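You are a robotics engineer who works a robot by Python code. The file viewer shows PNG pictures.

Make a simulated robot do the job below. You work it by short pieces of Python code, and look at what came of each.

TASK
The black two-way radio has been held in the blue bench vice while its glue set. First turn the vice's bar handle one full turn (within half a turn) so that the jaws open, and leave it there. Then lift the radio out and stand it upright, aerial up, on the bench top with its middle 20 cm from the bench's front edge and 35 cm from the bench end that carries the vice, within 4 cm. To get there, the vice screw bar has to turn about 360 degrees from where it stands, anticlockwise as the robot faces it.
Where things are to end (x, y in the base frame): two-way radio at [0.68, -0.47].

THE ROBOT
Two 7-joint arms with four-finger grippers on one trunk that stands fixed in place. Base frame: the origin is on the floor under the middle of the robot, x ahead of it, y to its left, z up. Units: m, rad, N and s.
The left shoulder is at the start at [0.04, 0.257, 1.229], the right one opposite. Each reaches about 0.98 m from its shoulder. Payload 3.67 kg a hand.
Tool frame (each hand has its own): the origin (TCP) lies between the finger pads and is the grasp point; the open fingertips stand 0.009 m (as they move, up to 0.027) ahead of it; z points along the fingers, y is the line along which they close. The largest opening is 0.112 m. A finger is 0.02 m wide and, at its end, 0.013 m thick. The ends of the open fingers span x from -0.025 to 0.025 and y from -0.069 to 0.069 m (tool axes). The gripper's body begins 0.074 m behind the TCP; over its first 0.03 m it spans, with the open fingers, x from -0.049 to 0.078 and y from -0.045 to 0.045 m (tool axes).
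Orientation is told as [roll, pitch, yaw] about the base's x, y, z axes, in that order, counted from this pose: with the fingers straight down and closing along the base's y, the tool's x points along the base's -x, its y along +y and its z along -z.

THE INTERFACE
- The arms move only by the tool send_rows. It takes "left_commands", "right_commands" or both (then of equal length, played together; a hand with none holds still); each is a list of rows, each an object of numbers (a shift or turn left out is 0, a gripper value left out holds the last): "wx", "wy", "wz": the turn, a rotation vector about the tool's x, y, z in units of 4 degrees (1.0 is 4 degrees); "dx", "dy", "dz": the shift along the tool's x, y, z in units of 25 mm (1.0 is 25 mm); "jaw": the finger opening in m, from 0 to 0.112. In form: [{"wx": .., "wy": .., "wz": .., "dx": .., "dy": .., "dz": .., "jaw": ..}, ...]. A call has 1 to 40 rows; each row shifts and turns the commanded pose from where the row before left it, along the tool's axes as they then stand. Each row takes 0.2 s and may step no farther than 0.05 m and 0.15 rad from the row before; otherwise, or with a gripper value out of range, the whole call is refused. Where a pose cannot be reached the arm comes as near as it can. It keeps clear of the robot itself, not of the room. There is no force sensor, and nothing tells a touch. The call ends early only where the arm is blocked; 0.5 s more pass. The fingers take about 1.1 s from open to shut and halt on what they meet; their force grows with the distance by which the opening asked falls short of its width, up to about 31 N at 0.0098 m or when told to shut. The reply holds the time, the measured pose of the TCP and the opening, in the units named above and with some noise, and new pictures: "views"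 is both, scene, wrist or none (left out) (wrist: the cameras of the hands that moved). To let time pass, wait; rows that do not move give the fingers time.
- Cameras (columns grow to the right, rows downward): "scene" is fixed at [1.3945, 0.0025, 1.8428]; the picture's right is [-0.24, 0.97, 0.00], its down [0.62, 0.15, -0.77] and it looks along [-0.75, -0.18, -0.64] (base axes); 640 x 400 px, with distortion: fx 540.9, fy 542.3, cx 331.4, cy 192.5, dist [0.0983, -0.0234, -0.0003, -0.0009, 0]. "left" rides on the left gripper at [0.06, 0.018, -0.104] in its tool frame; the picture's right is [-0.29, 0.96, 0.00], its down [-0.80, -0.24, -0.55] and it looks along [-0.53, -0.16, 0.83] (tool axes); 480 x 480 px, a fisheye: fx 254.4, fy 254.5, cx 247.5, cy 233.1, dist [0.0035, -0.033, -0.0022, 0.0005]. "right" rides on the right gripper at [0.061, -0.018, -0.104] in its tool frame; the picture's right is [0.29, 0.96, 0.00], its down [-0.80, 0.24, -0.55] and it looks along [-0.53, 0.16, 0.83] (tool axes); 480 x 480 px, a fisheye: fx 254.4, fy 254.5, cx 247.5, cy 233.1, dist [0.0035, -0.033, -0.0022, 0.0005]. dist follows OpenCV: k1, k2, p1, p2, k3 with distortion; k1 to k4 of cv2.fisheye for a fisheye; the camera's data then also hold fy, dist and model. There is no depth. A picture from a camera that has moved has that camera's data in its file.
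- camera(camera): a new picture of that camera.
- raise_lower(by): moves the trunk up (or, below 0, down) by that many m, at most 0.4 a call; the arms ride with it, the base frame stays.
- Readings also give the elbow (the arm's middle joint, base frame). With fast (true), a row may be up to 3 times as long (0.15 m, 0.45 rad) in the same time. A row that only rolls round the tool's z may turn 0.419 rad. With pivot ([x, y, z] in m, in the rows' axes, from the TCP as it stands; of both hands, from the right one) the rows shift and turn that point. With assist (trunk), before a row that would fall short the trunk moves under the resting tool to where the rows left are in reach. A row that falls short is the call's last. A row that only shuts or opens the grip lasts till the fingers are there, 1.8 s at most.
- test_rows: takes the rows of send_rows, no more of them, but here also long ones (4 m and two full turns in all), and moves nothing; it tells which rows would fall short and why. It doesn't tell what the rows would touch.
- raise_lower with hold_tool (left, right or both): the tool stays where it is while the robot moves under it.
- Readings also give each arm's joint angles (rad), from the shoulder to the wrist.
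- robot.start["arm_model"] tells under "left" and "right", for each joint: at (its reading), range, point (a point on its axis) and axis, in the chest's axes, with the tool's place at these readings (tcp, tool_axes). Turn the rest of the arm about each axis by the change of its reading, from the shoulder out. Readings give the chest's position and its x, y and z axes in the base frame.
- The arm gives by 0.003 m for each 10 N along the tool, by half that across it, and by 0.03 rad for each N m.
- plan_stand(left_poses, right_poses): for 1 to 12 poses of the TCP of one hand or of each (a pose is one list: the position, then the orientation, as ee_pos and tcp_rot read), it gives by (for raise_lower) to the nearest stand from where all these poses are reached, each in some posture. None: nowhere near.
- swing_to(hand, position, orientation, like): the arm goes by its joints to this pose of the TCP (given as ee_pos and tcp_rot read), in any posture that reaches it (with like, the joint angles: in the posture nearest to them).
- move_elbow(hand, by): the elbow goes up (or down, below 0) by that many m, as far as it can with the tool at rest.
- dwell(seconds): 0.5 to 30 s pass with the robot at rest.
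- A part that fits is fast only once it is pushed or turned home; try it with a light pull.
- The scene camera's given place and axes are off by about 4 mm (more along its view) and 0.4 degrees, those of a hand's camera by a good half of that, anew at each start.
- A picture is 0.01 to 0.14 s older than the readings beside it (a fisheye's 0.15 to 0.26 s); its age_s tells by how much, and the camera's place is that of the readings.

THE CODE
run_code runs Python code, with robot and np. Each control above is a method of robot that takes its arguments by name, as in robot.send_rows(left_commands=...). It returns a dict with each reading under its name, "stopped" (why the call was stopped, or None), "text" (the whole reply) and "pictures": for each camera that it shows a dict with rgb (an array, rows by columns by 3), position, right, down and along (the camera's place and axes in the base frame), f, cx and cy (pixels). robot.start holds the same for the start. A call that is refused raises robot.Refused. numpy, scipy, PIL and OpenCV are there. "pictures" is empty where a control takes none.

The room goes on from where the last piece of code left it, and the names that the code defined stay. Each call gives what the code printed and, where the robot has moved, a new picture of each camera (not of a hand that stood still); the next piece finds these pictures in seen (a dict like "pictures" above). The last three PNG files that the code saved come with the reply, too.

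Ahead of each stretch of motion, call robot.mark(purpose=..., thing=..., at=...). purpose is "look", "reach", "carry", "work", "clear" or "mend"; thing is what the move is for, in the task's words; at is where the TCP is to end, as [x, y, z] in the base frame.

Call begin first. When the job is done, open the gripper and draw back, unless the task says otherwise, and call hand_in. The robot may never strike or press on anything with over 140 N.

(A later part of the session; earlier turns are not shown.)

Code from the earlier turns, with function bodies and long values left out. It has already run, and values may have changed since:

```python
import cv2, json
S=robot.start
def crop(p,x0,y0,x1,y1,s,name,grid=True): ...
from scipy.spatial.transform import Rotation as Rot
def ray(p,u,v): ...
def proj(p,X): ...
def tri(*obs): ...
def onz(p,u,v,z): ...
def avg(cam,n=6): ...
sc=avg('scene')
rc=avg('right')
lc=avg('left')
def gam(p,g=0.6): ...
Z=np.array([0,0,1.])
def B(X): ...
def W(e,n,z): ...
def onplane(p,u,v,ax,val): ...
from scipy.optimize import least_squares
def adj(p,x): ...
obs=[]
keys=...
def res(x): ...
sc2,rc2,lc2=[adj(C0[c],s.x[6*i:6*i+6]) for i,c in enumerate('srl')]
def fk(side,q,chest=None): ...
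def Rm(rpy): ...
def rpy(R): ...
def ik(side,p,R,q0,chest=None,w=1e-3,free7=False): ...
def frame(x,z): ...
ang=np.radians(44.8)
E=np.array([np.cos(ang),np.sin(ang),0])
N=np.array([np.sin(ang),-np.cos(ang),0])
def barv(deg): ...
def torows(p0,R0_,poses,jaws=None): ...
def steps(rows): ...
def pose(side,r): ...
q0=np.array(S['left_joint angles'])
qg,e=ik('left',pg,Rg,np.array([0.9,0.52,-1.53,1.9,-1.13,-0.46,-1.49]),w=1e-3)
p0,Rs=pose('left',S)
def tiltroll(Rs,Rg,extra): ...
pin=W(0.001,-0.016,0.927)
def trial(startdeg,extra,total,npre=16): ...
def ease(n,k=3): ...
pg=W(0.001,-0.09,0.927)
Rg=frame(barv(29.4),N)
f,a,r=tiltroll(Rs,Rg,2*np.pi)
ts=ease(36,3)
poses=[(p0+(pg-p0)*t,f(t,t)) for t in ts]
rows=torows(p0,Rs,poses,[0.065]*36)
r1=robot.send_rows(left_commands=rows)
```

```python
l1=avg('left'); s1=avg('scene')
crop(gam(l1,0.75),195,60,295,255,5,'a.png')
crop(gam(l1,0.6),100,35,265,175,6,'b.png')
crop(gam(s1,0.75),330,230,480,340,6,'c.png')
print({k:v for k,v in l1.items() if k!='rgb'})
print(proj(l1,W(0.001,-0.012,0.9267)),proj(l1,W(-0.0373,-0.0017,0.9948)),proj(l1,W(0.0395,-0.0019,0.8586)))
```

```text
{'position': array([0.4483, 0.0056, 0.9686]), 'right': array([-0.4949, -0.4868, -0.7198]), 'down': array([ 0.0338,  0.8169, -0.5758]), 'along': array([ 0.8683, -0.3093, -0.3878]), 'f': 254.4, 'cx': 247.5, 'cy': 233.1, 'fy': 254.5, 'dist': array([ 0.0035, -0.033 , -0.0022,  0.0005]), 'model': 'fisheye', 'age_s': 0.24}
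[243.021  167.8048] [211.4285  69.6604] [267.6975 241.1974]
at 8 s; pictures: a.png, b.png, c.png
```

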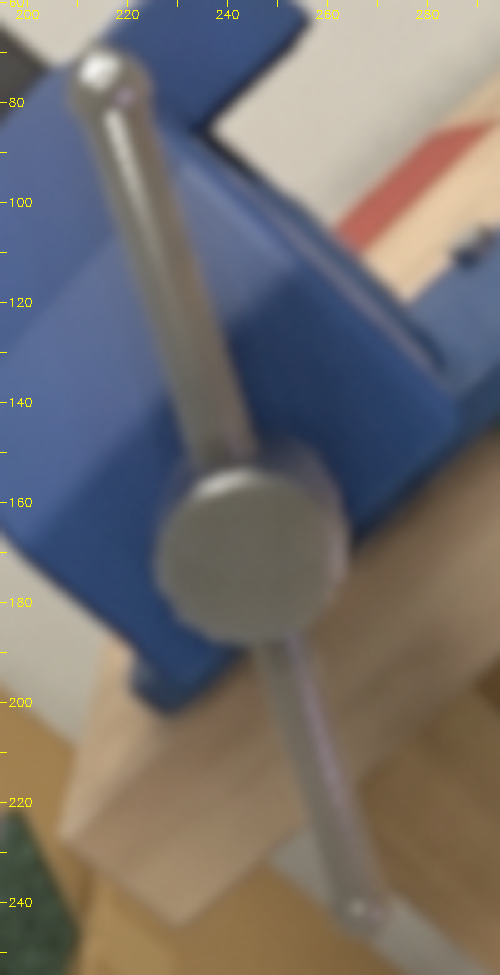

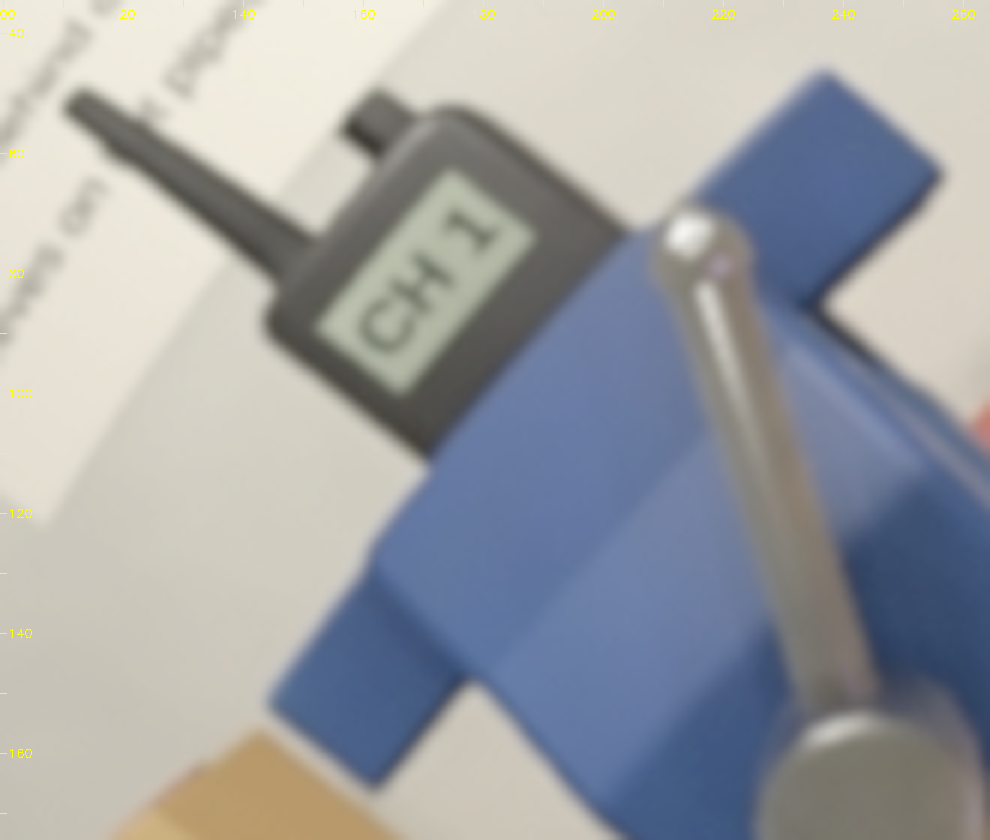

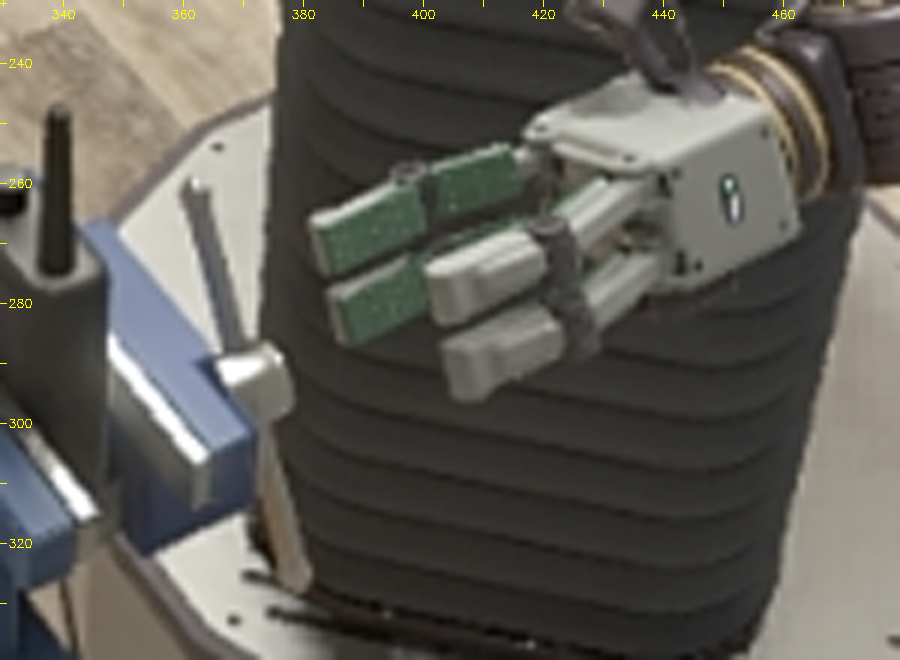

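```python
def adjc(p,x):  # error in the camera's own axes
    A=np.c_[p['right'],p['down'],p['along']]
    return adj(p,np.r_[A@x[:3],A@x[3:6]])
V={'s':(sc,0),'r':(rc,1),'l':(lc,2),'l1':(l1,2)}
OB={'h%d'%i:o for i,o in enumerate(obs[:6])}
for k,o in zip(keys,obs[6:]): OB[k]=list(o)
OB['bar top']=[('s',362.2,261.7),('l',143.3,190),('r',328,286),('l1',216.5,77.5)]
OB['bar bot']=[('s',378.7,325.7),('l',196,179),('l1',266.5,241.3)]
OB['mov e+ outer'].append(('l1',143.5,151.5))
OB['mov e- outer']=[('r',301.5,290),('l1',236.7,45.3)]
OB['h0'].append(('l1',354.5,76.5)); OB['h1'].append(('l1',402,41))
OB['aerial tip']=[('s',339.2,247.5),('l1',111.5,51)]
OB['knob top']=[('s',331,259.3),('l1',159,52.5)]
OB['corner']=[('s',360.7,375),('l',213.5,233),('l1',206.3,226)]
OB['hubface']=[('l1',244.3,170.5),('l',173.7,178.5),('s',376,292.3)]
def bundle(V,OB,extra=None,show=True):
    ks=list(OB); X0=np.array([tri(*[(V[c][0],u,v) for c,u,v in OB[k]])[0] for k in ks])
    def res(x):
        C={c:adjc(p,x[6*i:6*i+6]) for c,(p,i) in V.items()}
        X=dict(zip(ks,x[18:].reshape(-1,3))); r=[]
        for k in ks:
            for c,u,v in OB[k]: r+=list((proj(C[c],X[k])-[u,v])/0.6)
        r+=list(x[0:3]/0.004)+list(x[3:6]/0.005)
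        for i in (6,12): r+=list(x[i:i+3]/0.002)+list(x[i+3:i+6]/0.004)
        zs=np.array([X[k][2] for k in ('h0','h1','h2','h3','h4','corner')]); r+=list((zs-zs.mean())/0.001)
        m=(X['bar top']+X['bar bot'])/2-X['hubface']; r+=[m@E/0.001,m[2]/0.001,(X['bar top']-X['bar bot'])@N/0.001]
        if extra: r+=extra(X)
        return np.array(r)
    s=least_squares(res,np.r_[np.zeros(18),X0.ravel()],loss='soft_l1')
    C={c:adjc(p,s.x[6*i:6*i+6]) for c,(p,i) in V.items()}; X=dict(zip(ks,s.x[18:].reshape(-1,3)))
    print(s.x[:18].reshape(3,6),s.cost)
    if show:
        for k in ks: print(k,B(X[k]),[tuple(np.round(proj(C[c],X[k])-[u,v],1).tolist()) for c,u,v in OB[k]])
    return C,X,s.x[:18].reshape(3,6)
C,X,CE=bundle(V,OB)
d=X['bar top']-X['bar bot']; print('bar angle',np.degrees(np.arctan2(-d@E,d[2])),np.linalg.norm(d),B((X['bar top']+X['bar bot'])/2))
for uv in [(285.5,143),(227.5,202.5),(251,114)]:
    print([B(onplane(C['l1'],*uv,'n',n)) for n in (0.015,0.02,0.025)])
print('tip check',[proj(C['s'],pose('left',r1)[0]+Rg@np.array([x,y,0.022])) for x in (0.025,-0.025) for y in (0.0325,-0.0325)])
print('r cam jaw',[B(onplane(C['r'],312,264,'e',e)) for e in (-0.03,-0.035,-0.04)])
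```

```text
[[ 0.0021 -0.0003 -0.0003  0.0032 -0.0013 -0.0057]
 [-0.0018 -0.002   0.0029  0.0009 -0.0035  0.0043]
 [ 0.0007 -0.0001 -0.0024 -0.0045  0.0007 -0.0033]] 24.41118723024838
h0 [-0.1688  0.161   0.8767] [(0.2, 0.2), (-0.3, 0.0), (-0.6, -0.6), (-0.1, 0.3)]
h1 [-0.2871  0.1615  0.8761] [(0.2, 0.6), (0.1, 0.1), (-0.4, 0.1), (0.1, -0.3)]
h2 [-0.4063  0.1608  0.8762] [(-0.3, 0.1), (0.3, 0.1), (-1.0, -0.1)]
h3 [-0.5267  0.1607  0.8763] [(-0.4, -0.5), (0.3, -0.1), (1.1, 0.4)]
h4 [-0.6481  0.1622  0.8761] [(-0.0, -0.3), (0.1, 0.1)]
h5 [-0.5124  0.2097  0.879 ] [(0.1, 0.1), (-0.1, -0.0)]
fix plate e- inner [-0.0678  0.1087  1.0021] [(-0.1, 0.0), (0.1, -0.0)]
fix e- back [-0.0663  0.1339  1.0008] [(0.2, -0.0), (-0.2, 0.0)]
fix plate e+ inner [0.0731 0.1097 1.0024] [(-0.4, -0.3), (0.6, -0.1)]
mov plate e+ inner [0.0735 0.0724 1.0029] [(-0.0, -0.0), (0.0, -0.0)]
mov e+ outer [0.0727 0.049  1.0015] [(0.2, 0.1), (-0.9, -0.0), (0.2, 0.6), (0.1, 0.2)]
bar top [-0.0359 -0.0003  0.9886] [(-0.2, 0.5), (0.9, -0.4), (-0.2, -0.4), (-0.2, -0.6)]
bar bot [ 0.0406 -0.0007  0.8572] [(0.3, 0.1), (0.3, 0.2), (0.1, -0.4)]
radio top fr e- [-0.0248  0.0784  1.053 ] [(0.0, -0.0), (-0.0, -0.0)]
radio top bk e- [-0.0213  0.1031  1.0524] [(0.3, -0.0), (-0.3, -0.0)]
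mov e- outer [-0.0681  0.0479  1.0017] [(-0.2, -0.5), (-0.2, -0.0)]
aerial tip [0.018  0.0921 1.1254] [(0.1, 0.4), (-0.1, -0.3)]
knob top [-0.0122  0.092   1.0689] [(-0.1, -0.4), (0.0, 0.2)]
corner [0.1304 0.1057 0.8763] [(0.6, -0.1), (-1.6, 2.4), (0.2, 0.3)]
hubface [ 0.0017 -0.0122  0.9237] [(0.1, 0.3), (1.0, 0.2), (-1.1, -0.5)]
bar angle 30.20331578099564 0.15195889478056454 [ 0.0024 -0.0005  0.9229]
[array([-0.0338,  0.015 ,  0.91  ]), array([-0.0335,  0.02  ,  0.9086]), array([-0.0332,  0.025 ,  0.9073])]
[array([0.0427, 0.015 , 0.9066]), array([0.0448, 0.02  , 0.9051]), array([0.0469, 0.025 , 0.9037])]
[array([-0.031 ,  0.015 ,  0.9481]), array([-0.0306,  0.02  ,  0.9476]), array([-0.0302,  0.025 ,  0.9471])]
tip check [array([385.2018, 266.6843]), array([401.3007, 273.2723]), array([390.174 , 286.6974]), array([406.3972, 294.24  ])]
r cam jaw [array([-0.03  ,  0.0188,  0.9042]), array([-0.035 ,  0.0182,  0.9097]), array([-0.04  ,  0.0176,  0.9151])]
at 8 s; pictures: none, as the robot has not moved
```

```python
pm,Rmm=pose('left',r1)
pin=W(0.002,-0.0155,0.9232); Rin=frame(barv(30.0),N)
def lerp(pa,Ra,pb,Rb,ts):
    rv=Rot.from_matrix(Ra.T@Rb).as_rotvec()
    return [(pa+(pb-pa)*t,Ra@Rot.from_rotvec(rv*t).as_matrix()) for t in ts]
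poses=lerp(pm,Rmm,pin,Rin,ease(7,2))
rows=torows(pm,Rmm,poses,[0.048]*7); print(steps(rows))
r2=robot.send_rows(left_commands=rows,views='both'); print(r2['text'])
print(B(pose('left',r2)[0]),Rot.from_matrix(Rin.T@pose('left',r2)[1]).as_rotvec())
crop(gam(r2['pictures']['scene'],0.75),320,240,440,340,8,'a.png')
crop(gam(r2['pictures']['left'],0.75),130,60,380,350,3,'b.png')
```

```text
(np.float64(0.015179184801277806), np.float64(0.0026775269704727134))
t: 10.1
left_ee_pos: [0.6089, -0.0869, 0.9248]
left_tcp_rot: [-1.581, 1.046, 0.772]
left_finger_gap: 0.048
left_joint angles: [0.955, 0.578, -1.592, 1.717, -1.1, -0.506, -1.52]
left_elbow: [0.2944, 0.4207, 1.048]
right_ee_pos: [0.3597, -0.3598, 1.2333]
right_tcp_rot: [0.002, 0.003, 0.001]
right_finger_gap: 0.1118
right_joint angles: [0.248, 1.925, 0.274, 2.192, 2.169, -1.766, 0.688]
right_elbow: [0.0409, -0.5845, 1.3612]
left joints allow a turn about the tool's z of: [2.094, -6.283]
trunk travel left (down, up): [-0.35, 0.164]
chest position: [0.0042, -0.001, 1.2271]
chest axes: [[1.0, 0.0, -0.0035], [0.0, 1.0, 0.0013], [0.0035, -0.0013, 1.0]]
[ 0.0023 -0.0161  0.9248] [0.0016 0.005  0.0012]
at 10 s; pictures: scene, left, a.png, b.png
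```

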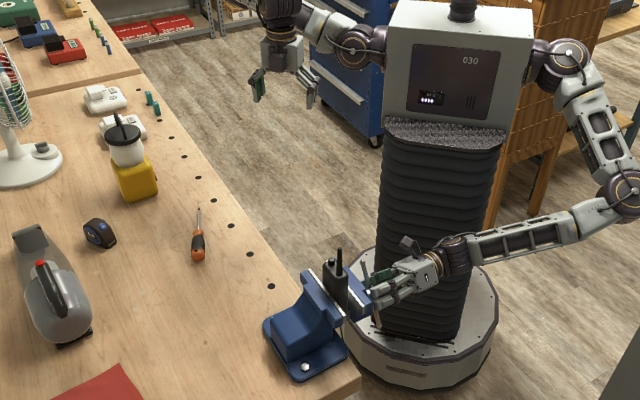

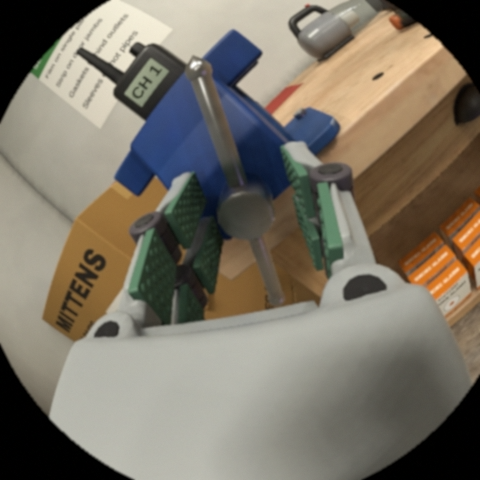

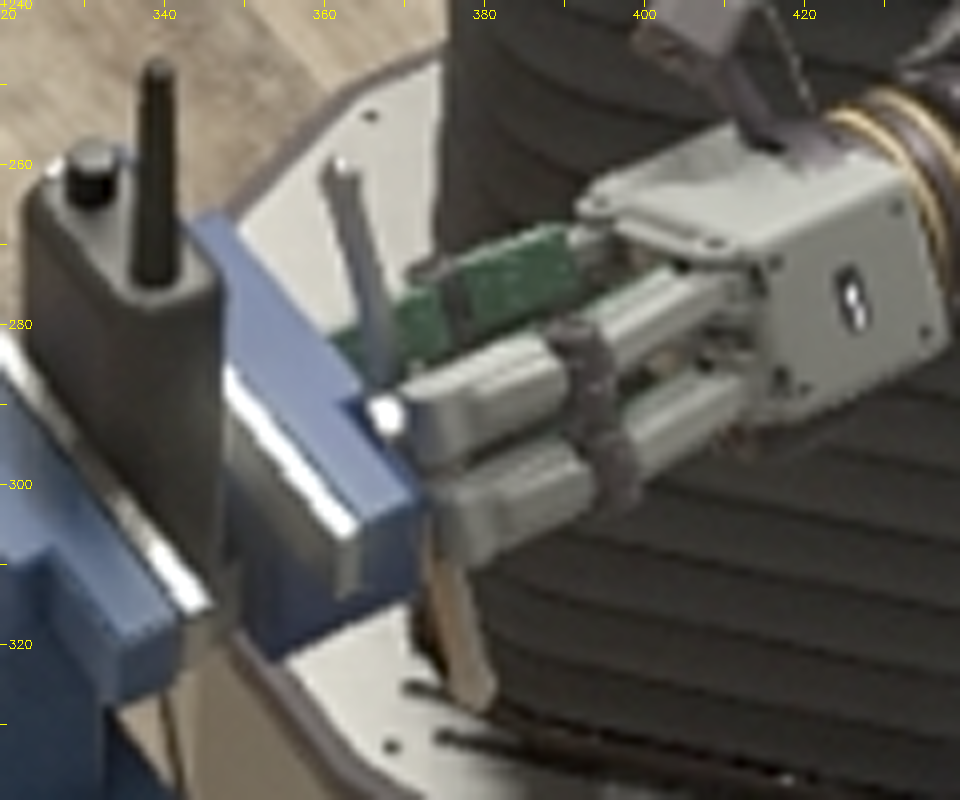

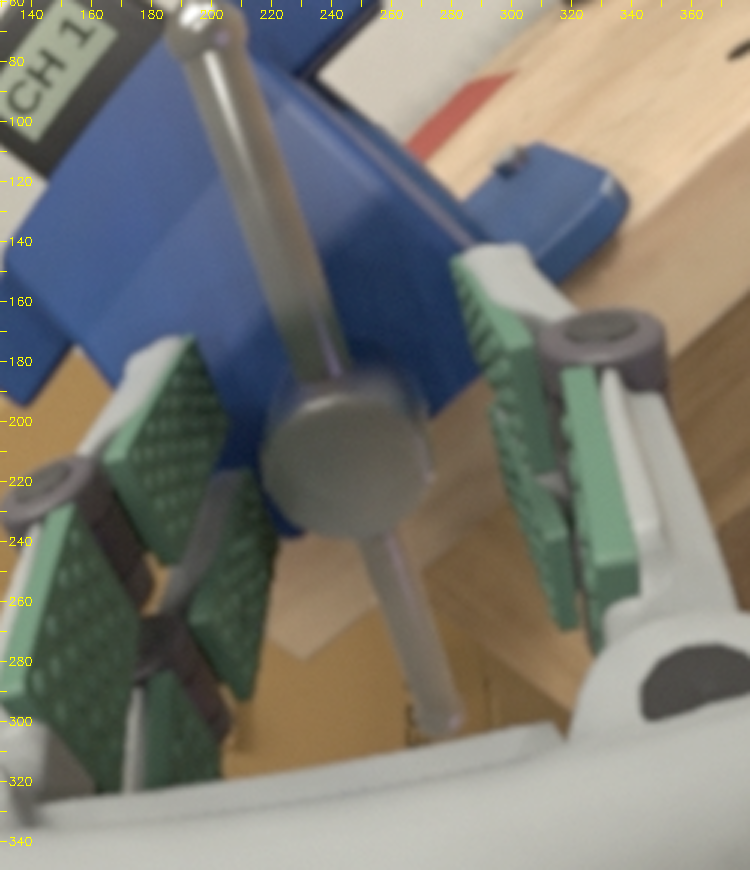

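```python
l2=avg('left',4)
V['l2']=(l2,2)
OB['hubface'].append(('l2',245,214.3)); OB['bar top'].append(('l2',198,69)); OB['bar bot'].append(('l2',276.5,298))
OB['h0'].append(('l2',378,75.7)); OB['corner'].append(('l2',206,258)) if False else None
crop(gam(l2,0.7),60,20,280,200,4,'a.png')
crop(gam(l2,0.7),170,130,330,320,5,'b.png')
C,X,CE=bundle(V,OB)
p2,R2=pose('left',r2)
for k in ('hubface','bar top','bar bot'): print(k,R2.T@(X[k]-p2))
for x in (0.0235,0.003,-0.003,-0.0235):
    print(x,[proj(C['l2'],p2+R2@np.array([x,y,0.024])) for y in (-0.024,0.024)])
```

```text
[[ 0.0031 -0.0008 -0.0021  0.0034 -0.0026 -0.006 ]
 [-0.0023 -0.002   0.0015  0.0008 -0.0042  0.003 ]
 [ 0.003   0.0001 -0.0036 -0.0034 -0.0032 -0.007 ]] 37.33979456881175
h0 [-0.1691  0.1621  0.8774] [(0.1, 0.3), (-0.4, 0.2), (-0.3, -0.4), (-1.0, 0.4), (1.6, -0.1)]
h1 [-0.2884  0.1623  0.8766] [(0.1, 0.4), (-0.0, -0.1), (-0.0, -0.0), (-0.1, -0.3)]
h2 [-0.4073  0.1618  0.8767] [(-0.4, 0.1), (0.3, 0.1), (-0.4, -0.2)]
h3 [-0.5279  0.1619  0.8767] [(-0.4, -0.5), (0.2, -0.1), (1.8, 0.2)]
h4 [-0.6496  0.1634  0.8766] [(-0.1, -0.3), (0.1, 0.1)]
h5 [-0.5136  0.2109  0.8796] [(0.1, 0.1), (-0.1, -0.0)]
fix plate e- inner [-0.0682  0.1091  1.0026] [(-0.1, 0.0), (0.1, -0.0)]
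fix e- back [-0.0667  0.1343  1.0014] [(0.2, -0.0), (-0.2, 0.0)]
fix plate e+ inner [0.0731 0.1098 1.0029] [(-0.3, -0.2), (0.5, -0.1)]
mov plate e+ inner [0.0735 0.0724 1.0033] [(0.1, 0.1), (-0.1, 0.0)]
mov e+ outer [0.0723 0.0491 1.0015] [(0.1, 0.2), (-1.3, -0.1), (0.2, 0.4), (0.0, 0.1)]
bar top [-0.0361 -0.0003  0.9895] [(0.0, 0.4), (0.8, -0.2), (0.0, -0.1), (-2.4, -0.5), (0.4, -0.0)]
bar bot [ 0.04   -0.0007  0.857 ] [(0.3, 0.1), (0.3, 0.2), (-0.8, -0.5), (0.7, -0.0)]
radio top fr e- [-0.0252  0.0787  1.0536] [(0.0, -0.0), (-0.0, -0.0)]
radio top bk e- [-0.0216  0.1034  1.053 ] [(0.3, -0.0), (-0.3, -0.0)]
mov e- outer [-0.0695  0.048   1.0017] [(-0.2, -0.9), (-0.3, -0.0)]
aerial tip [0.0175 0.0922 1.1264] [(0.0, 0.2), (-0.0, -0.2)]
knob top [-0.013   0.092   1.0695] [(-0.1, -0.6), (0.0, 0.3)]
corner [0.1299 0.1056 0.8762] [(0.6, -0.2), (-1.7, 2.3), (0.0, 0.2)]
hubface [ 0.0013 -0.0114  0.9241] [(-1.8, -0.3), (0.8, 0.7), (-1.3, -0.4), (0.7, 0.5)]
hubface [-0.0001  0.0012  0.0048]
bar top [0.0752 0.0009 0.0162]
bar bot [-0.0776  0.0014  0.015 ]
0.0235 [array([190.4159, 173.7006]), array([274.7531, 149.1521])]
0.003 [array([203.446 , 204.7642]), array([283.6218, 183.3174])]
-0.003 [array([207.0818, 213.2728]), array([285.9386, 192.6681])]
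-0.0235 [array([218.761 , 240.1719]), array([292.9483, 222.1699])]
at 10 s; pictures: a.png, b.png
```

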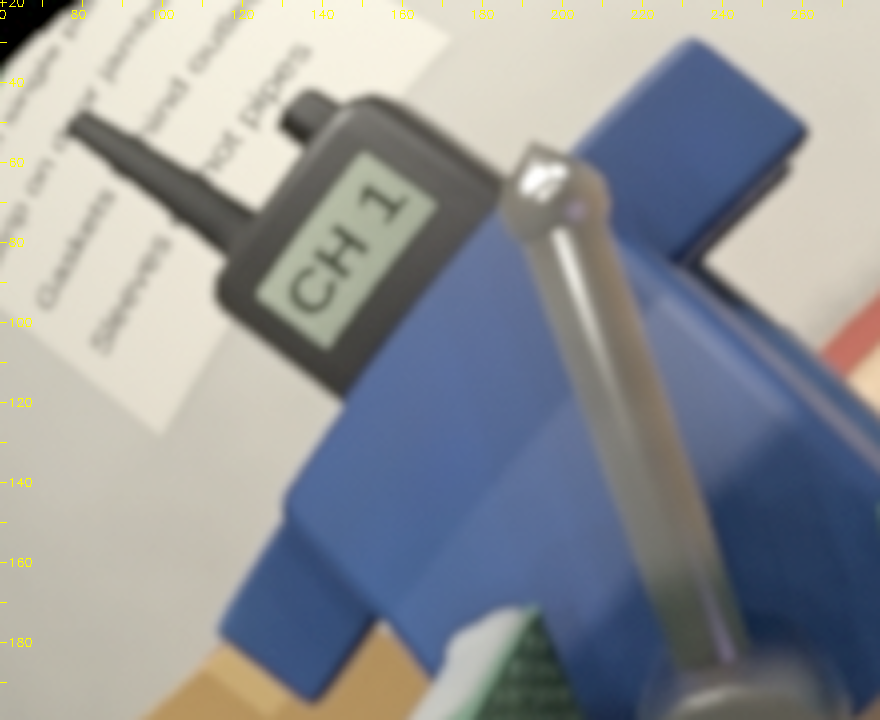

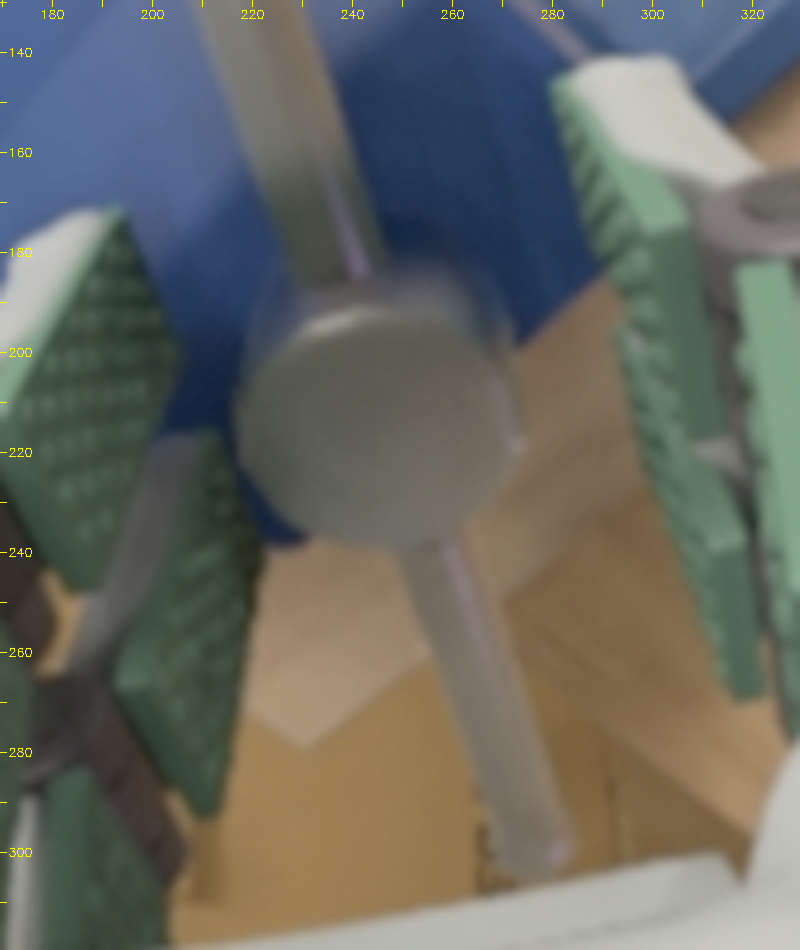

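```python
robot.mark(purpose='work',thing="vice's bar handle",at=[float(v) for v in pin])
g=robot.send_rows(left_commands=[dict(jaw=0.0)]); print(g['left_finger_gap'],B(pose('left',g)[0]))
st=[4,8,12,12,12,12,12,10,8]
rows=[dict(wz=-d/4,dz=-(0.004*d/360)/0.025) for d in st]
r3=robot.send_rows(left_commands=rows,views='both'); print(r3['text'])
p3,R3=pose('left',r3); print(B(p3),np.degrees(Rot.from_matrix(Rin.T@R3).as_rotvec()))
crop(gam(avg('scene'),0.75),295,238,415,338,8,'a.png')
```

```text
0.0279 [ 0.0041 -0.0168  0.9266]
t: 13.2
left_ee_pos: [0.609, -0.0851, 0.9254]
left_tcp_rot: [1.581, 0.524, -2.358]
left_finger_gap: 0.0279
left_joint angles: [0.576, 0.513, -1.143, 1.717, -1.045, -0.243, -0.318]
left_elbow: [0.2264, 0.404, 0.9674]
right_ee_pos: [0.3594, -0.3599, 1.2334]
right_tcp_rot: [0.002, 0.003, 0.001]
right_finger_gap: 0.1118
right_joint angles: [0.244, 1.925, 0.274, 2.192, 2.169, -1.765, 0.686]
right_elbow: [0.0364, -0.5825, 1.36]
left joints allow a turn about the tool's z of: [3.665, -5.411]
trunk travel left (down, up): [-0.35, 0.164]
chest position: [0.0043, -0.0017, 1.228]
chest axes: [[1.0, -0.0002, -0.0027], [0.0002, 1.0, 0.0011], [0.0027, -0.0011, 1.0]]
[ 0.0037 -0.0173  0.9254] [ -0.3556   0.4868 -89.9759]
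at 13 s; pictures: scene, left, a.png
```

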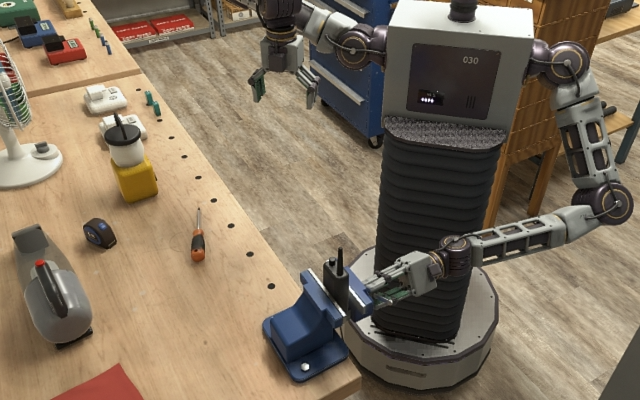

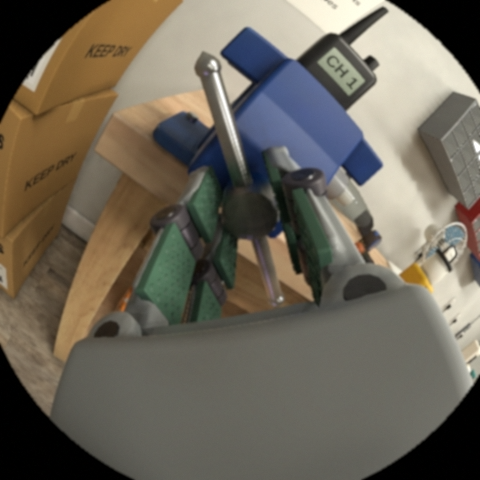

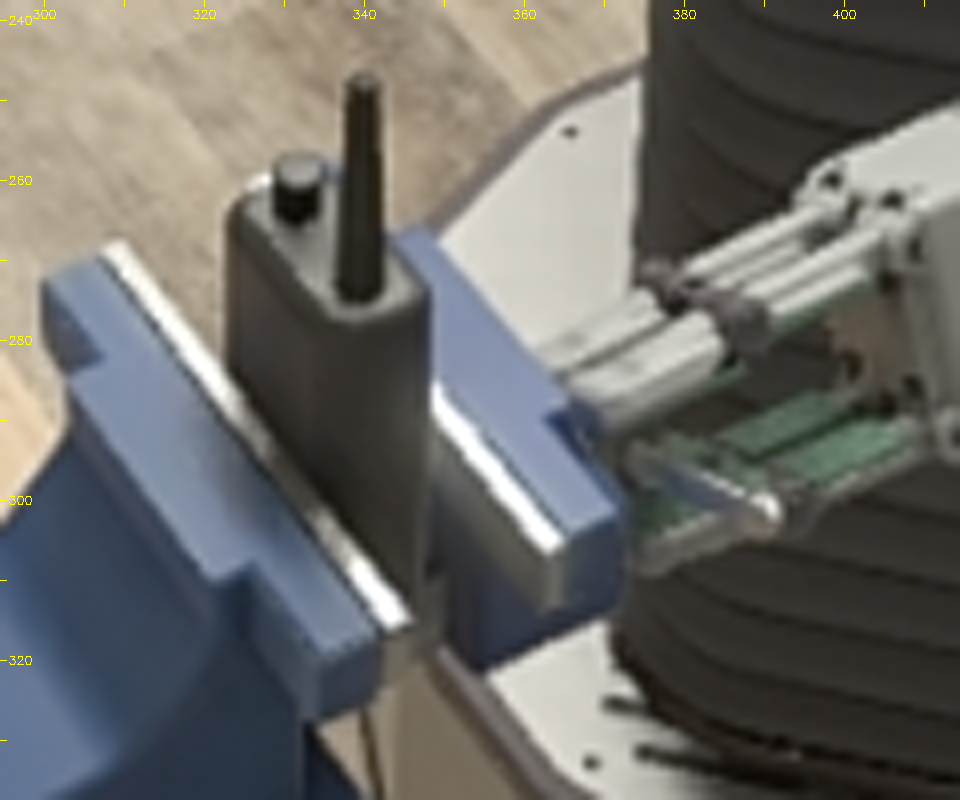

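```python
s3=avg('scene')
def shift(a,b,box):
    x0,y0,x1,y1=box
    A=cv2.cvtColor(a['rgb'],cv2.COLOR_RGB2GRAY).astype(np.float32); Bm=cv2.cvtColor(b['rgb'],cv2.COLOR_RGB2GRAY).astype(np.float32)
    w=np.array([[1,0,x0],[0,1,y0]],np.float32)
    _,w=cv2.findTransformECC(A[y0:y1,x0:x1],Bm,w,cv2.MOTION_TRANSLATION,(3,100,1e-6),None,1)
    return np.array([w[0,2]-x0,w[1,2]-y0])
pp=proj(sc,W(0.07,0.071,1.0))-proj(sc,W(0.07,0.072,1.0)); print('px per mm',pp)
for nm_,bx in (('jaw',(352,294,368,316)),('radio',(320,244,344,280)),('fixed',(298,264,316,290))):
    sh=shift(s1,s3,bx); print(nm_,sh,sh@pp/(pp@pp))
lead=float(np.clip(4*(shift(s1,s3,(352,294,368,316))@pp/(pp@pp))*1e-3,0.003,0.009)); print('lead',lead)
st=[5,10]+[15]*16+[11,6]; print(sum(st))
back=lead-0.001
rows=[dict(wz=-d/4,dz=-(back*d/sum(st))/0.025) for d in st]
t=robot.test_rows(left_commands=rows)['text']; print(t)
if t.startswith('every'):
    r4=robot.send_rows(left_commands=rows); print(r4['text'])
    p4,R4=pose('left',r4); print(B(p4),np.degrees(Rot.from_matrix(Rin.T@R4).as_rotvec()))
    s4=avg('scene'); crop(gam(s4,0.75),295,238,415,338,8,'a.png')
```

```text
px per mm [ 0.4268 -0.2106]
jaw [ 0.6278 -0.2408] 1.4067808257572438
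radio [ 0.6472 -0.2798] 1.4795799198884492
fixed [-0.0106 -0.0029] -0.017344496339111976
lead 0.0056271233030289755
272
every row is in reach
t: 17.5
left_ee_pos: [0.6065, -0.0819, 0.9257]
left_tcp_rot: [-1.585, 1.085, 0.766]
left_finger_gap: 0.028
left_joint angles: [0.138, 0.169, -0.579, 1.73, 1.065, -0.251, 1.829]
left_elbow: [0.1129, 0.2979, 0.8874]
right_ee_pos: [0.3595, -0.3599, 1.2332]
right_tcp_rot: [0.002, 0.003, 0.001]
right_finger_gap: 0.1118
right_joint angles: [0.241, 1.927, 0.276, 2.192, 2.169, -1.763, 0.688]
right_elbow: [0.037, -0.5806, 1.3648]
left joints allow a turn about the tool's z of: [6.283, -0.524]
trunk travel left (down, up): [-0.35, 0.164]
chest position: [0.0038, -0.0021, 1.2275]
chest axes: [[1.0, 0.0, -0.0028], [0.0, 1.0, 0.0018], [0.0028, -0.0018, 1.0]]
[ 0.0042 -0.0214  0.9257] [ 0.0159  0.4253 -2.1689]
at 17 s; pictures: scene, left, a.png
```

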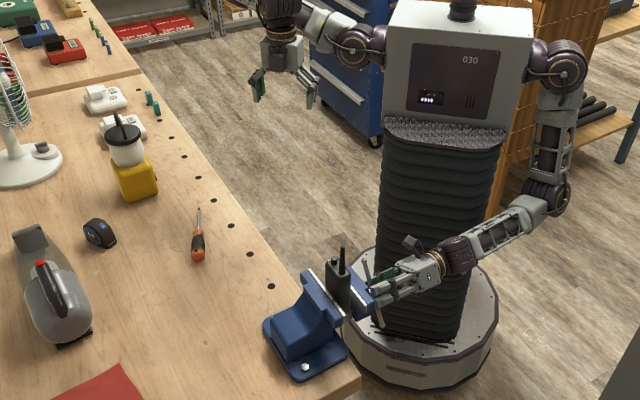

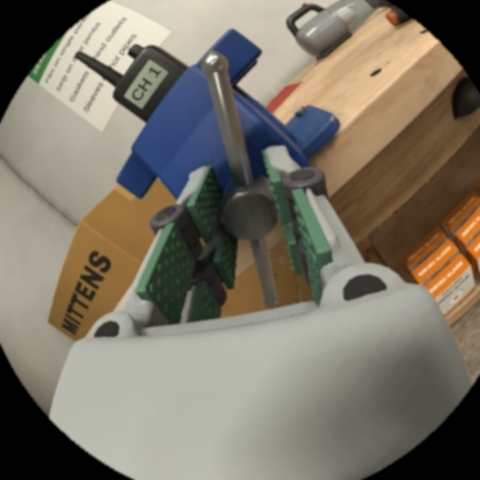

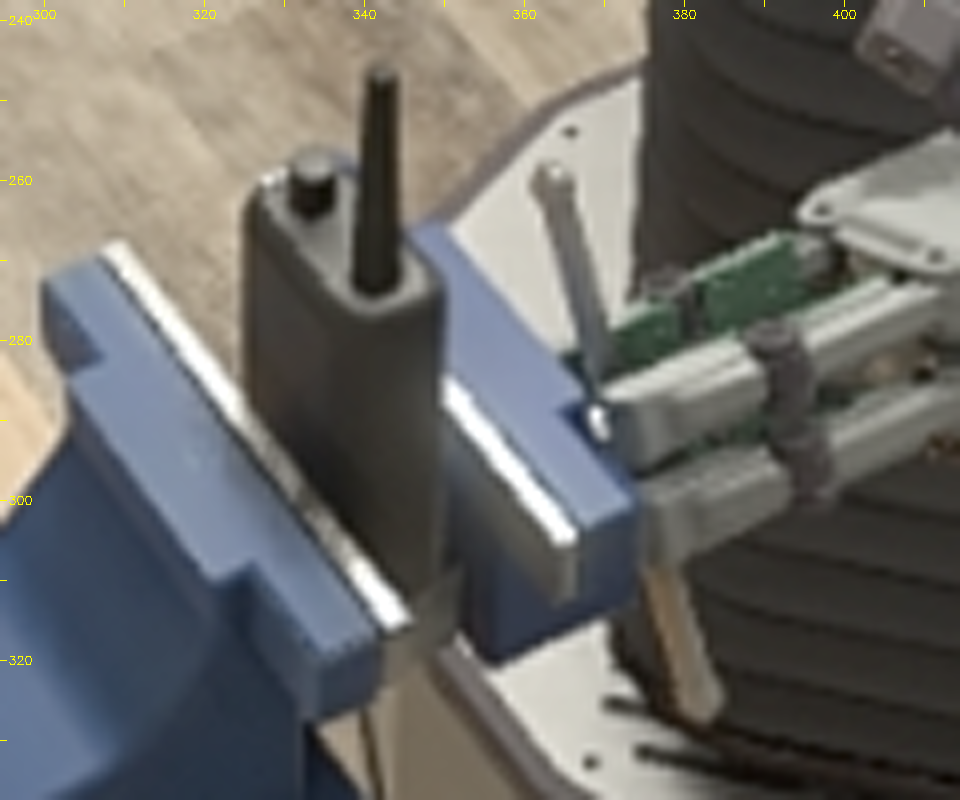

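```python
for nm_,bx in (('jaw',(352,294,368,316)),('radio',(320,244,344,280))):
    sh=shift(s1,s4,bx); print(nm_,sh,sh@pp/(pp@pp))
robot.mark(purpose='clear',thing="vice's bar handle",at=[float(v) for v in p4-0.12*N])
ts=np.diff(np.r_[0,ease(7,2)])
rows=[dict(jaw=0.06)]+[dict(dz=-0.12*t/0.025) for t in ts]
t=robot.test_rows(left_commands=rows)['text']; print(t)
if t.startswith('every'):
    r5=robot.send_rows(left_commands=rows); print(r5['text'])
print('lantern',B(onz(C['s'],128,202,0.877)),B(onz(C['s'],157,194,0.877)),B(onz(C['s'],111,163,0.95)))
print('tape',B(onz(C['s'],108,248,0.877)),'screwdriver',B(onz(C['s'],197,260,0.885)),'vac',B(onz(C['s'],92,330,0.877)))
tg=np.array([0.68,-0.47,0.877]); print('target',B(tg))
def toolR(tilt,yaw=0):
    t=np.radians(tilt); Rz=Rot.from_euler('z',yaw,degrees=True).as_matrix()
    return Rz@frame(np.sin(t)*E+np.cos(t)*Z,np.cos(t)*E-np.sin(t)*Z)
qr=np.array(r5['right_joint angles'])
for tilt in (35,45):
  for p in (W(-0.005,0.085,1.044),W(-0.005,0.085,1.13),tg+[0,0,0.1]):
    q,e=ik('right',p,toolR(tilt),qr); pts_=fk('right',q)[2]; print(tilt,np.round(q,2),round(e,4),B(pts_[3]),B(pts_[5]))
```

```text
jaw [ 2.4716 -1.2907] 5.856963171646381
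radio [ 2.6952 -1.0872] 6.089115275559673
every row is in reach
t: 19.8
left_ee_pos: [0.5193, 0.0041, 0.9258]
left_tcp_rot: [-1.575, 1.077, 0.779]
left_finger_gap: 0.0596
left_joint angles: [-0.105, 0.447, -0.518, 2.04, 1.183, -0.199, 1.803]
left_elbow: [0.0356, 0.3962, 0.9073]
right_ee_pos: [0.3598, -0.3599, 1.2332]
right_tcp_rot: [0.002, 0.003, 0.001]
right_finger_gap: 0.1118
right_joint angles: [0.243, 1.925, 0.274, 2.19, 2.168, -1.763, 0.686]
right_elbow: [0.037, -0.5806, 1.3648]
left joints allow a turn about the tool's z of: [6.283, -1.571]
trunk travel left (down, up): [-0.35, 0.164]
chest position: [0.0033, -0.0016, 1.2279]
chest axes: [[1.0, 0.0, -0.0026], [0.0, 1.0, 0.0011], [0.0026, -0.0011, 1.0]]
lantern [-0.6371  0.3646  0.877 ] [-0.6316  0.2878  0.877 ] [-0.731   0.3682  0.95  ]
tape [-0.485   0.4517  0.877 ] screwdriver [-0.3265  0.2816  0.885 ] vac [-0.2535  0.5363  0.877 ]
target [-0.2171  0.3058  0.877 ]
35 [-0.89  2.36  0.56  1.83  2.86 -0.09  2.19] 0.0 [-0.5285  0.025   1.3714] [-0.1865  0.0851  1.171 ]
35 [-0.68  2.41  0.5   1.84  2.86 -0.2   2.32] 0.0 [-0.5419 -0.0024  1.4206] [-0.1865  0.0851  1.2571]
35 [ 0.48  1.03 -0.3   1.35  1.82 -1.06  2.15] 0.0 [-0.6487 -0.0061  1.0759] [-0.3986  0.3059  1.104 ]
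45 [-0.79  2.55  0.43  1.78  2.86 -0.21  2.36] 0.0 [-0.4863 -0.0024  1.4189] [-0.1616  0.0851  1.2006]
45 [-0.62  2.57  0.42  1.77  2.86 -0.35  2.45] 0.0 [-0.5063 -0.0289  1.4568] [-0.1616  0.0851  1.2866]
45 [ 0.57  0.99 -0.32  1.35  1.6  -1.21  2.29] 0.0 [-0.6289  0.002   1.0763] [-0.3738  0.3059  1.1336]
at 20 s; pictures: scene, left
```

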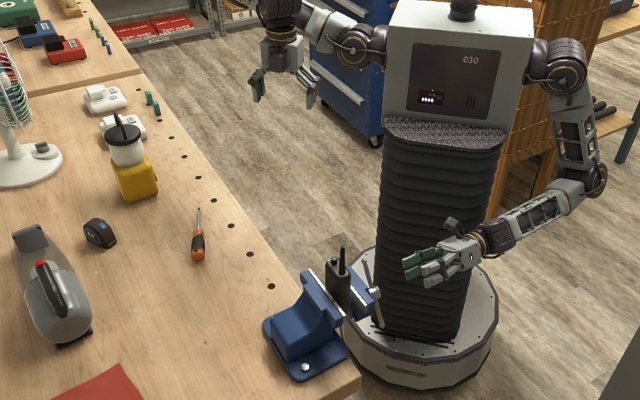

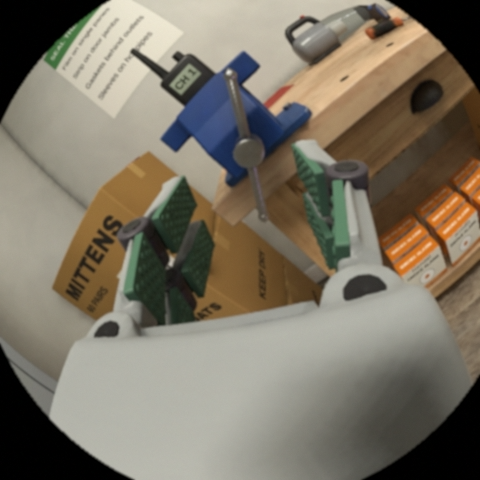

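```python
def toolD(tilt):
    t=np.radians(tilt); return frame(-np.sin(t)*E-np.cos(t)*Z,np.cos(t)*E-np.sin(t)*Z)
RG=toolD(50); PG=W(-0.003,0.086,1.045); PP=PG-0.085*RG[:,2]
pr,Rr=pose('right',r5)
for p in (PP,PG,PG+[0,0,0.09],tg+[0,0,0.19],tg+[0,0,0.1]):
    q,e=ik('right',p,RG,qr); pts_=fk('right',q)[2]; print(np.round(q,2),round(e,4),B(pts_[3]),B(pts_[5]))
app=lerp(pr,Rr,PP,RG,ease(14,3))
allp=app+[(PG,RG),(PG+[0,0,0.09],RG),(tg+[0,0,0.19],RG),(tg+[0,0,0.1],RG),(tg+[0,0,0.1]-0.12*RG[:,2],RG)]
t=robot.test_rows(right_commands=torows(pr,Rr,allp))['text']; print(t)
rows=torows(pr,Rr,app,[0.072]*14); print(steps(rows))
if t.startswith('every'):
    robot.mark(purpose='reach',thing='two-way radio',at=[float(v) for v in PG])
    r6=robot.send_rows(right_commands=rows); print(r6['text'])
    rr1=avg('right',4); s6=avg('scene',4)
    crop(gam(rr1,0.7),130,60,370,340,3.5,'a.png')
    crop(gam(s6,0.75),240,170,400,338,6,'b.png')
```

```text
[-0.76  2.23  0.7   1.86  2.09 -0.6  -0.18] 0.0 [-0.5824  0.0162  1.3777] [-0.2     0.086   1.2798]
[-0.98  2.37  0.77  1.73  2.05 -0.48 -0.14] 0.0 [-0.5154  0.0304  1.3586] [-0.1453  0.086   1.2147]
[-0.84  2.36  0.8   1.71  2.16 -0.63 -0.17] 0.0 [-0.531   0.0163  1.3894] [-0.1453  0.086   1.3047]
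[-0.9   2.    0.66  1.36  2.47 -0.88 -0.98] 0.0 [-0.6361  0.0254  1.3115] [-0.3595  0.3058  1.2367]
[ 0.63  0.98 -0.36  1.34  1.52 -1.28 -0.81] 0.0 [-0.6196  0.0078  1.0814] [-0.3595  0.3058  1.1467]
every row is in reach
(np.float64(0.031196594992025213), np.float64(0.09425133313124517))
t: 23.7
left_ee_pos: [0.5183, 0.0029, 0.9262]
left_tcp_rot: [-1.577, 1.076, 0.775]
left_finger_gap: 0.0596
left_joint angles: [-0.106, 0.445, -0.517, 2.044, 1.18, -0.199, 1.805]
left_elbow: [0.0354, 0.392, 0.9037]
right_ee_pos: [0.637, -0.2004, 1.1114]
right_tcp_rot: [0.002, -0.7, 0.78]
right_finger_gap: 0.072
right_joint angles: [-0.759, 2.21, 0.719, 1.881, 2.058, -0.611, -0.141]
right_elbow: [0.2127, -0.5243, 1.3781]
right joints allow a turn about the tool's z of: [3.665, -2.967]
trunk travel left (down, up): [-0.35, 0.164]
chest position: [0.0046, -0.0, 1.2277]
chest axes: [[1.0, 0.0, -0.0035], [0.0, 1.0, 0.0007], [0.0035, -0.0007, 1.0]]
at 24 s; pictures: scene, right, a.png, b.png
```

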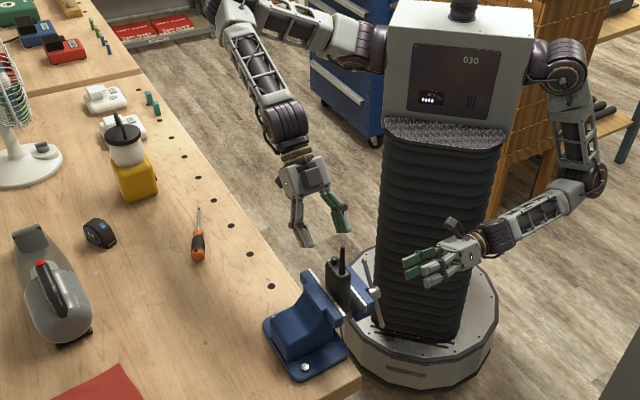

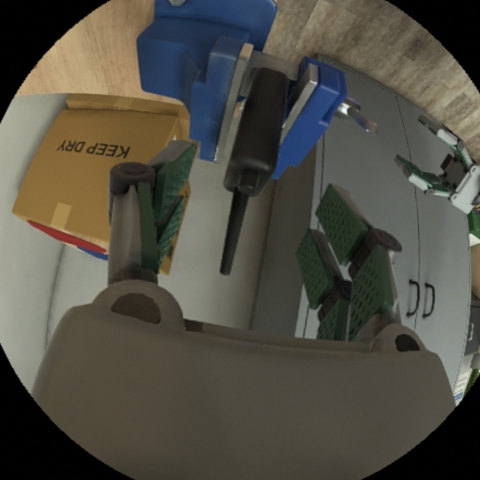

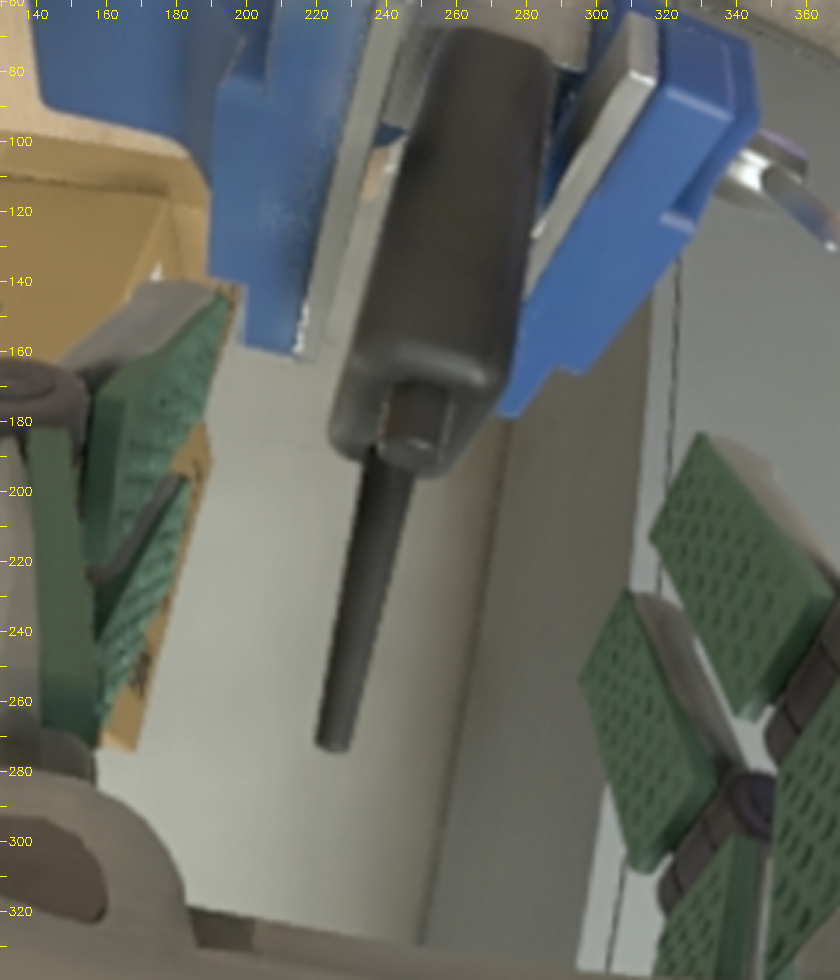

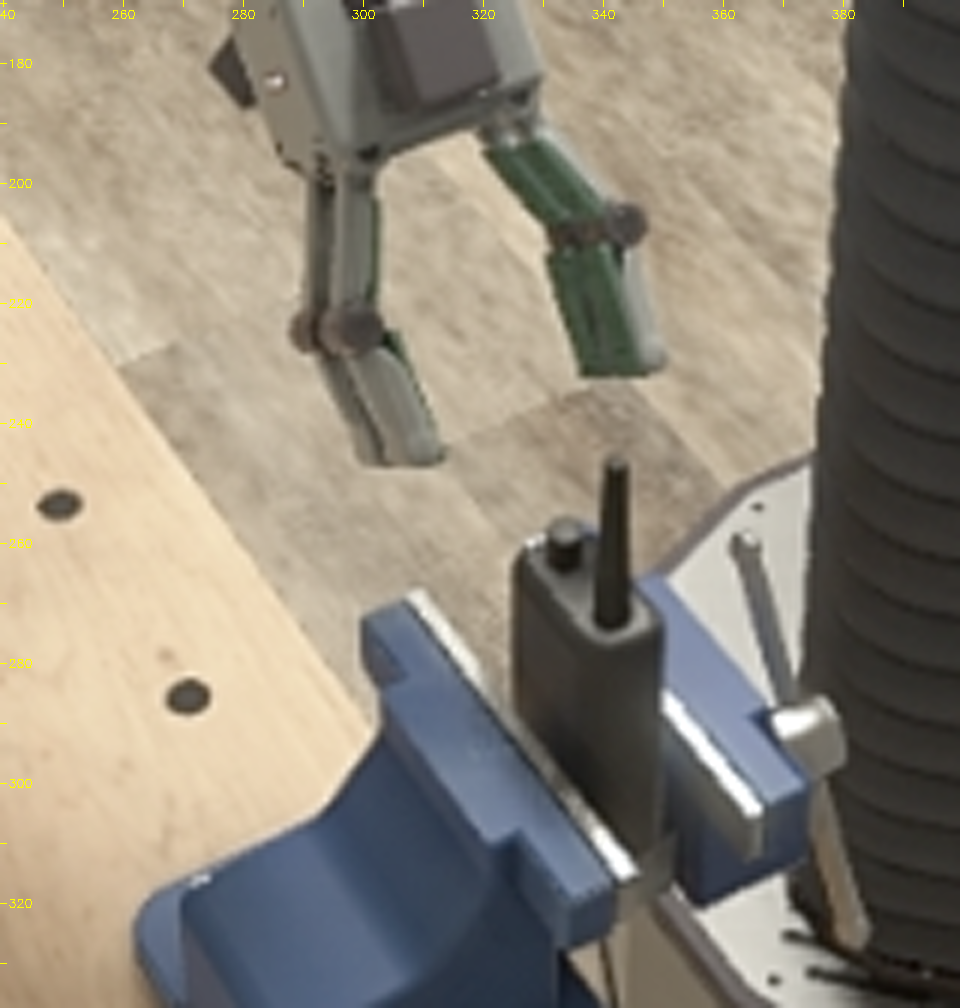

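```python
l5=avg('left',4)
crop(gam(rr1,0.7),200,20,350,200,6,'a.png')
crop(gam(l5,0.7),120,35,280,170,6,'b.png')
rrc=adjc(rr1,CE[1]); s6c=adjc(s6,CE[0]); l5c=adjc(l5,CE[2])
for nm_,cam in (('raw',rr1),('adj',rrc)):
    Xa,r_=tri((cam,224.3,272.5),(s6c,342.2,246.3)); print(nm_,'aerial',B(Xa),r_)
    Xa,r_=tri((cam,246,187.5),(s6c,333.7,258.2)); print(nm_,'knob',B(Xa),r_)
    print('mov plate corner',B(onz(cam,310,81,1.0025)),'mov e+ outer',B(onz(cam,277.5,178.5,1.0025)),'fix e+ inner',B(onz(cam,218,162,1.0025)))
    print('bottom',B(onplane(cam,272,69.5,'e',-0.025)),B(onplane(cam,272,69.5,'e',-0.022)))
    print('sides',B(onplane(cam,243.5,105,'e',-0.018)),B(onplane(cam,280,130,'e',-0.022)))
    p6,R6=pose('right',r6)
    print('fingertips',[proj(cam,p6+R6@np.array([x,y,0.021])) for x,y in ((0.0235,-0.036),(0.0235,0.036),(-0.0235,0.036))])
```

```text
raw aerial [0.0158 0.0826 1.126 ] [array([-2.4, -2.2]), array([ 0.9, -0.9])]
raw knob [-0.0127  0.0834  1.0687] [array([-2.8, -2.1]), array([ 1. , -0.7])]
mov plate corner [-0.0674  0.061   1.0025] mov e+ outer [0.0745 0.0371 1.0025] fix e+ inner [0.0748 0.1073 1.0025]
bottom [-0.025   0.0831  0.9451] [-0.022   0.0827  0.9409]
sides [-0.018   0.0986  0.9979] [-0.022   0.066   1.0169]
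fingertips [array([189.1655, 145.8109]), array([320.4285, 183.8386]), array([289.0606, 250.3116])]
adj aerial [0.016  0.0843 1.1252] [array([-0.5, -0.4]), array([ 0.2, -0.2])]
adj knob [-0.0127  0.0851  1.0682] [array([-0.9, -0.6]), array([ 0.3, -0.2])]
mov plate corner [-0.0671  0.0642  1.0025] mov e+ outer [0.0731 0.0413 1.0025] fix e+ inner [0.0729 0.1106 1.0025]
bottom [-0.025   0.0861  0.9452] [-0.022   0.0857  0.941 ]
sides [-0.018   0.1015  0.9974] [-0.022   0.0693  1.0164]
fingertips [array([193.5078, 148.6987]), array([326.2315, 187.0456]), array([294.1437, 253.7173])]
at 24 s; pictures: a.png, b.png
```

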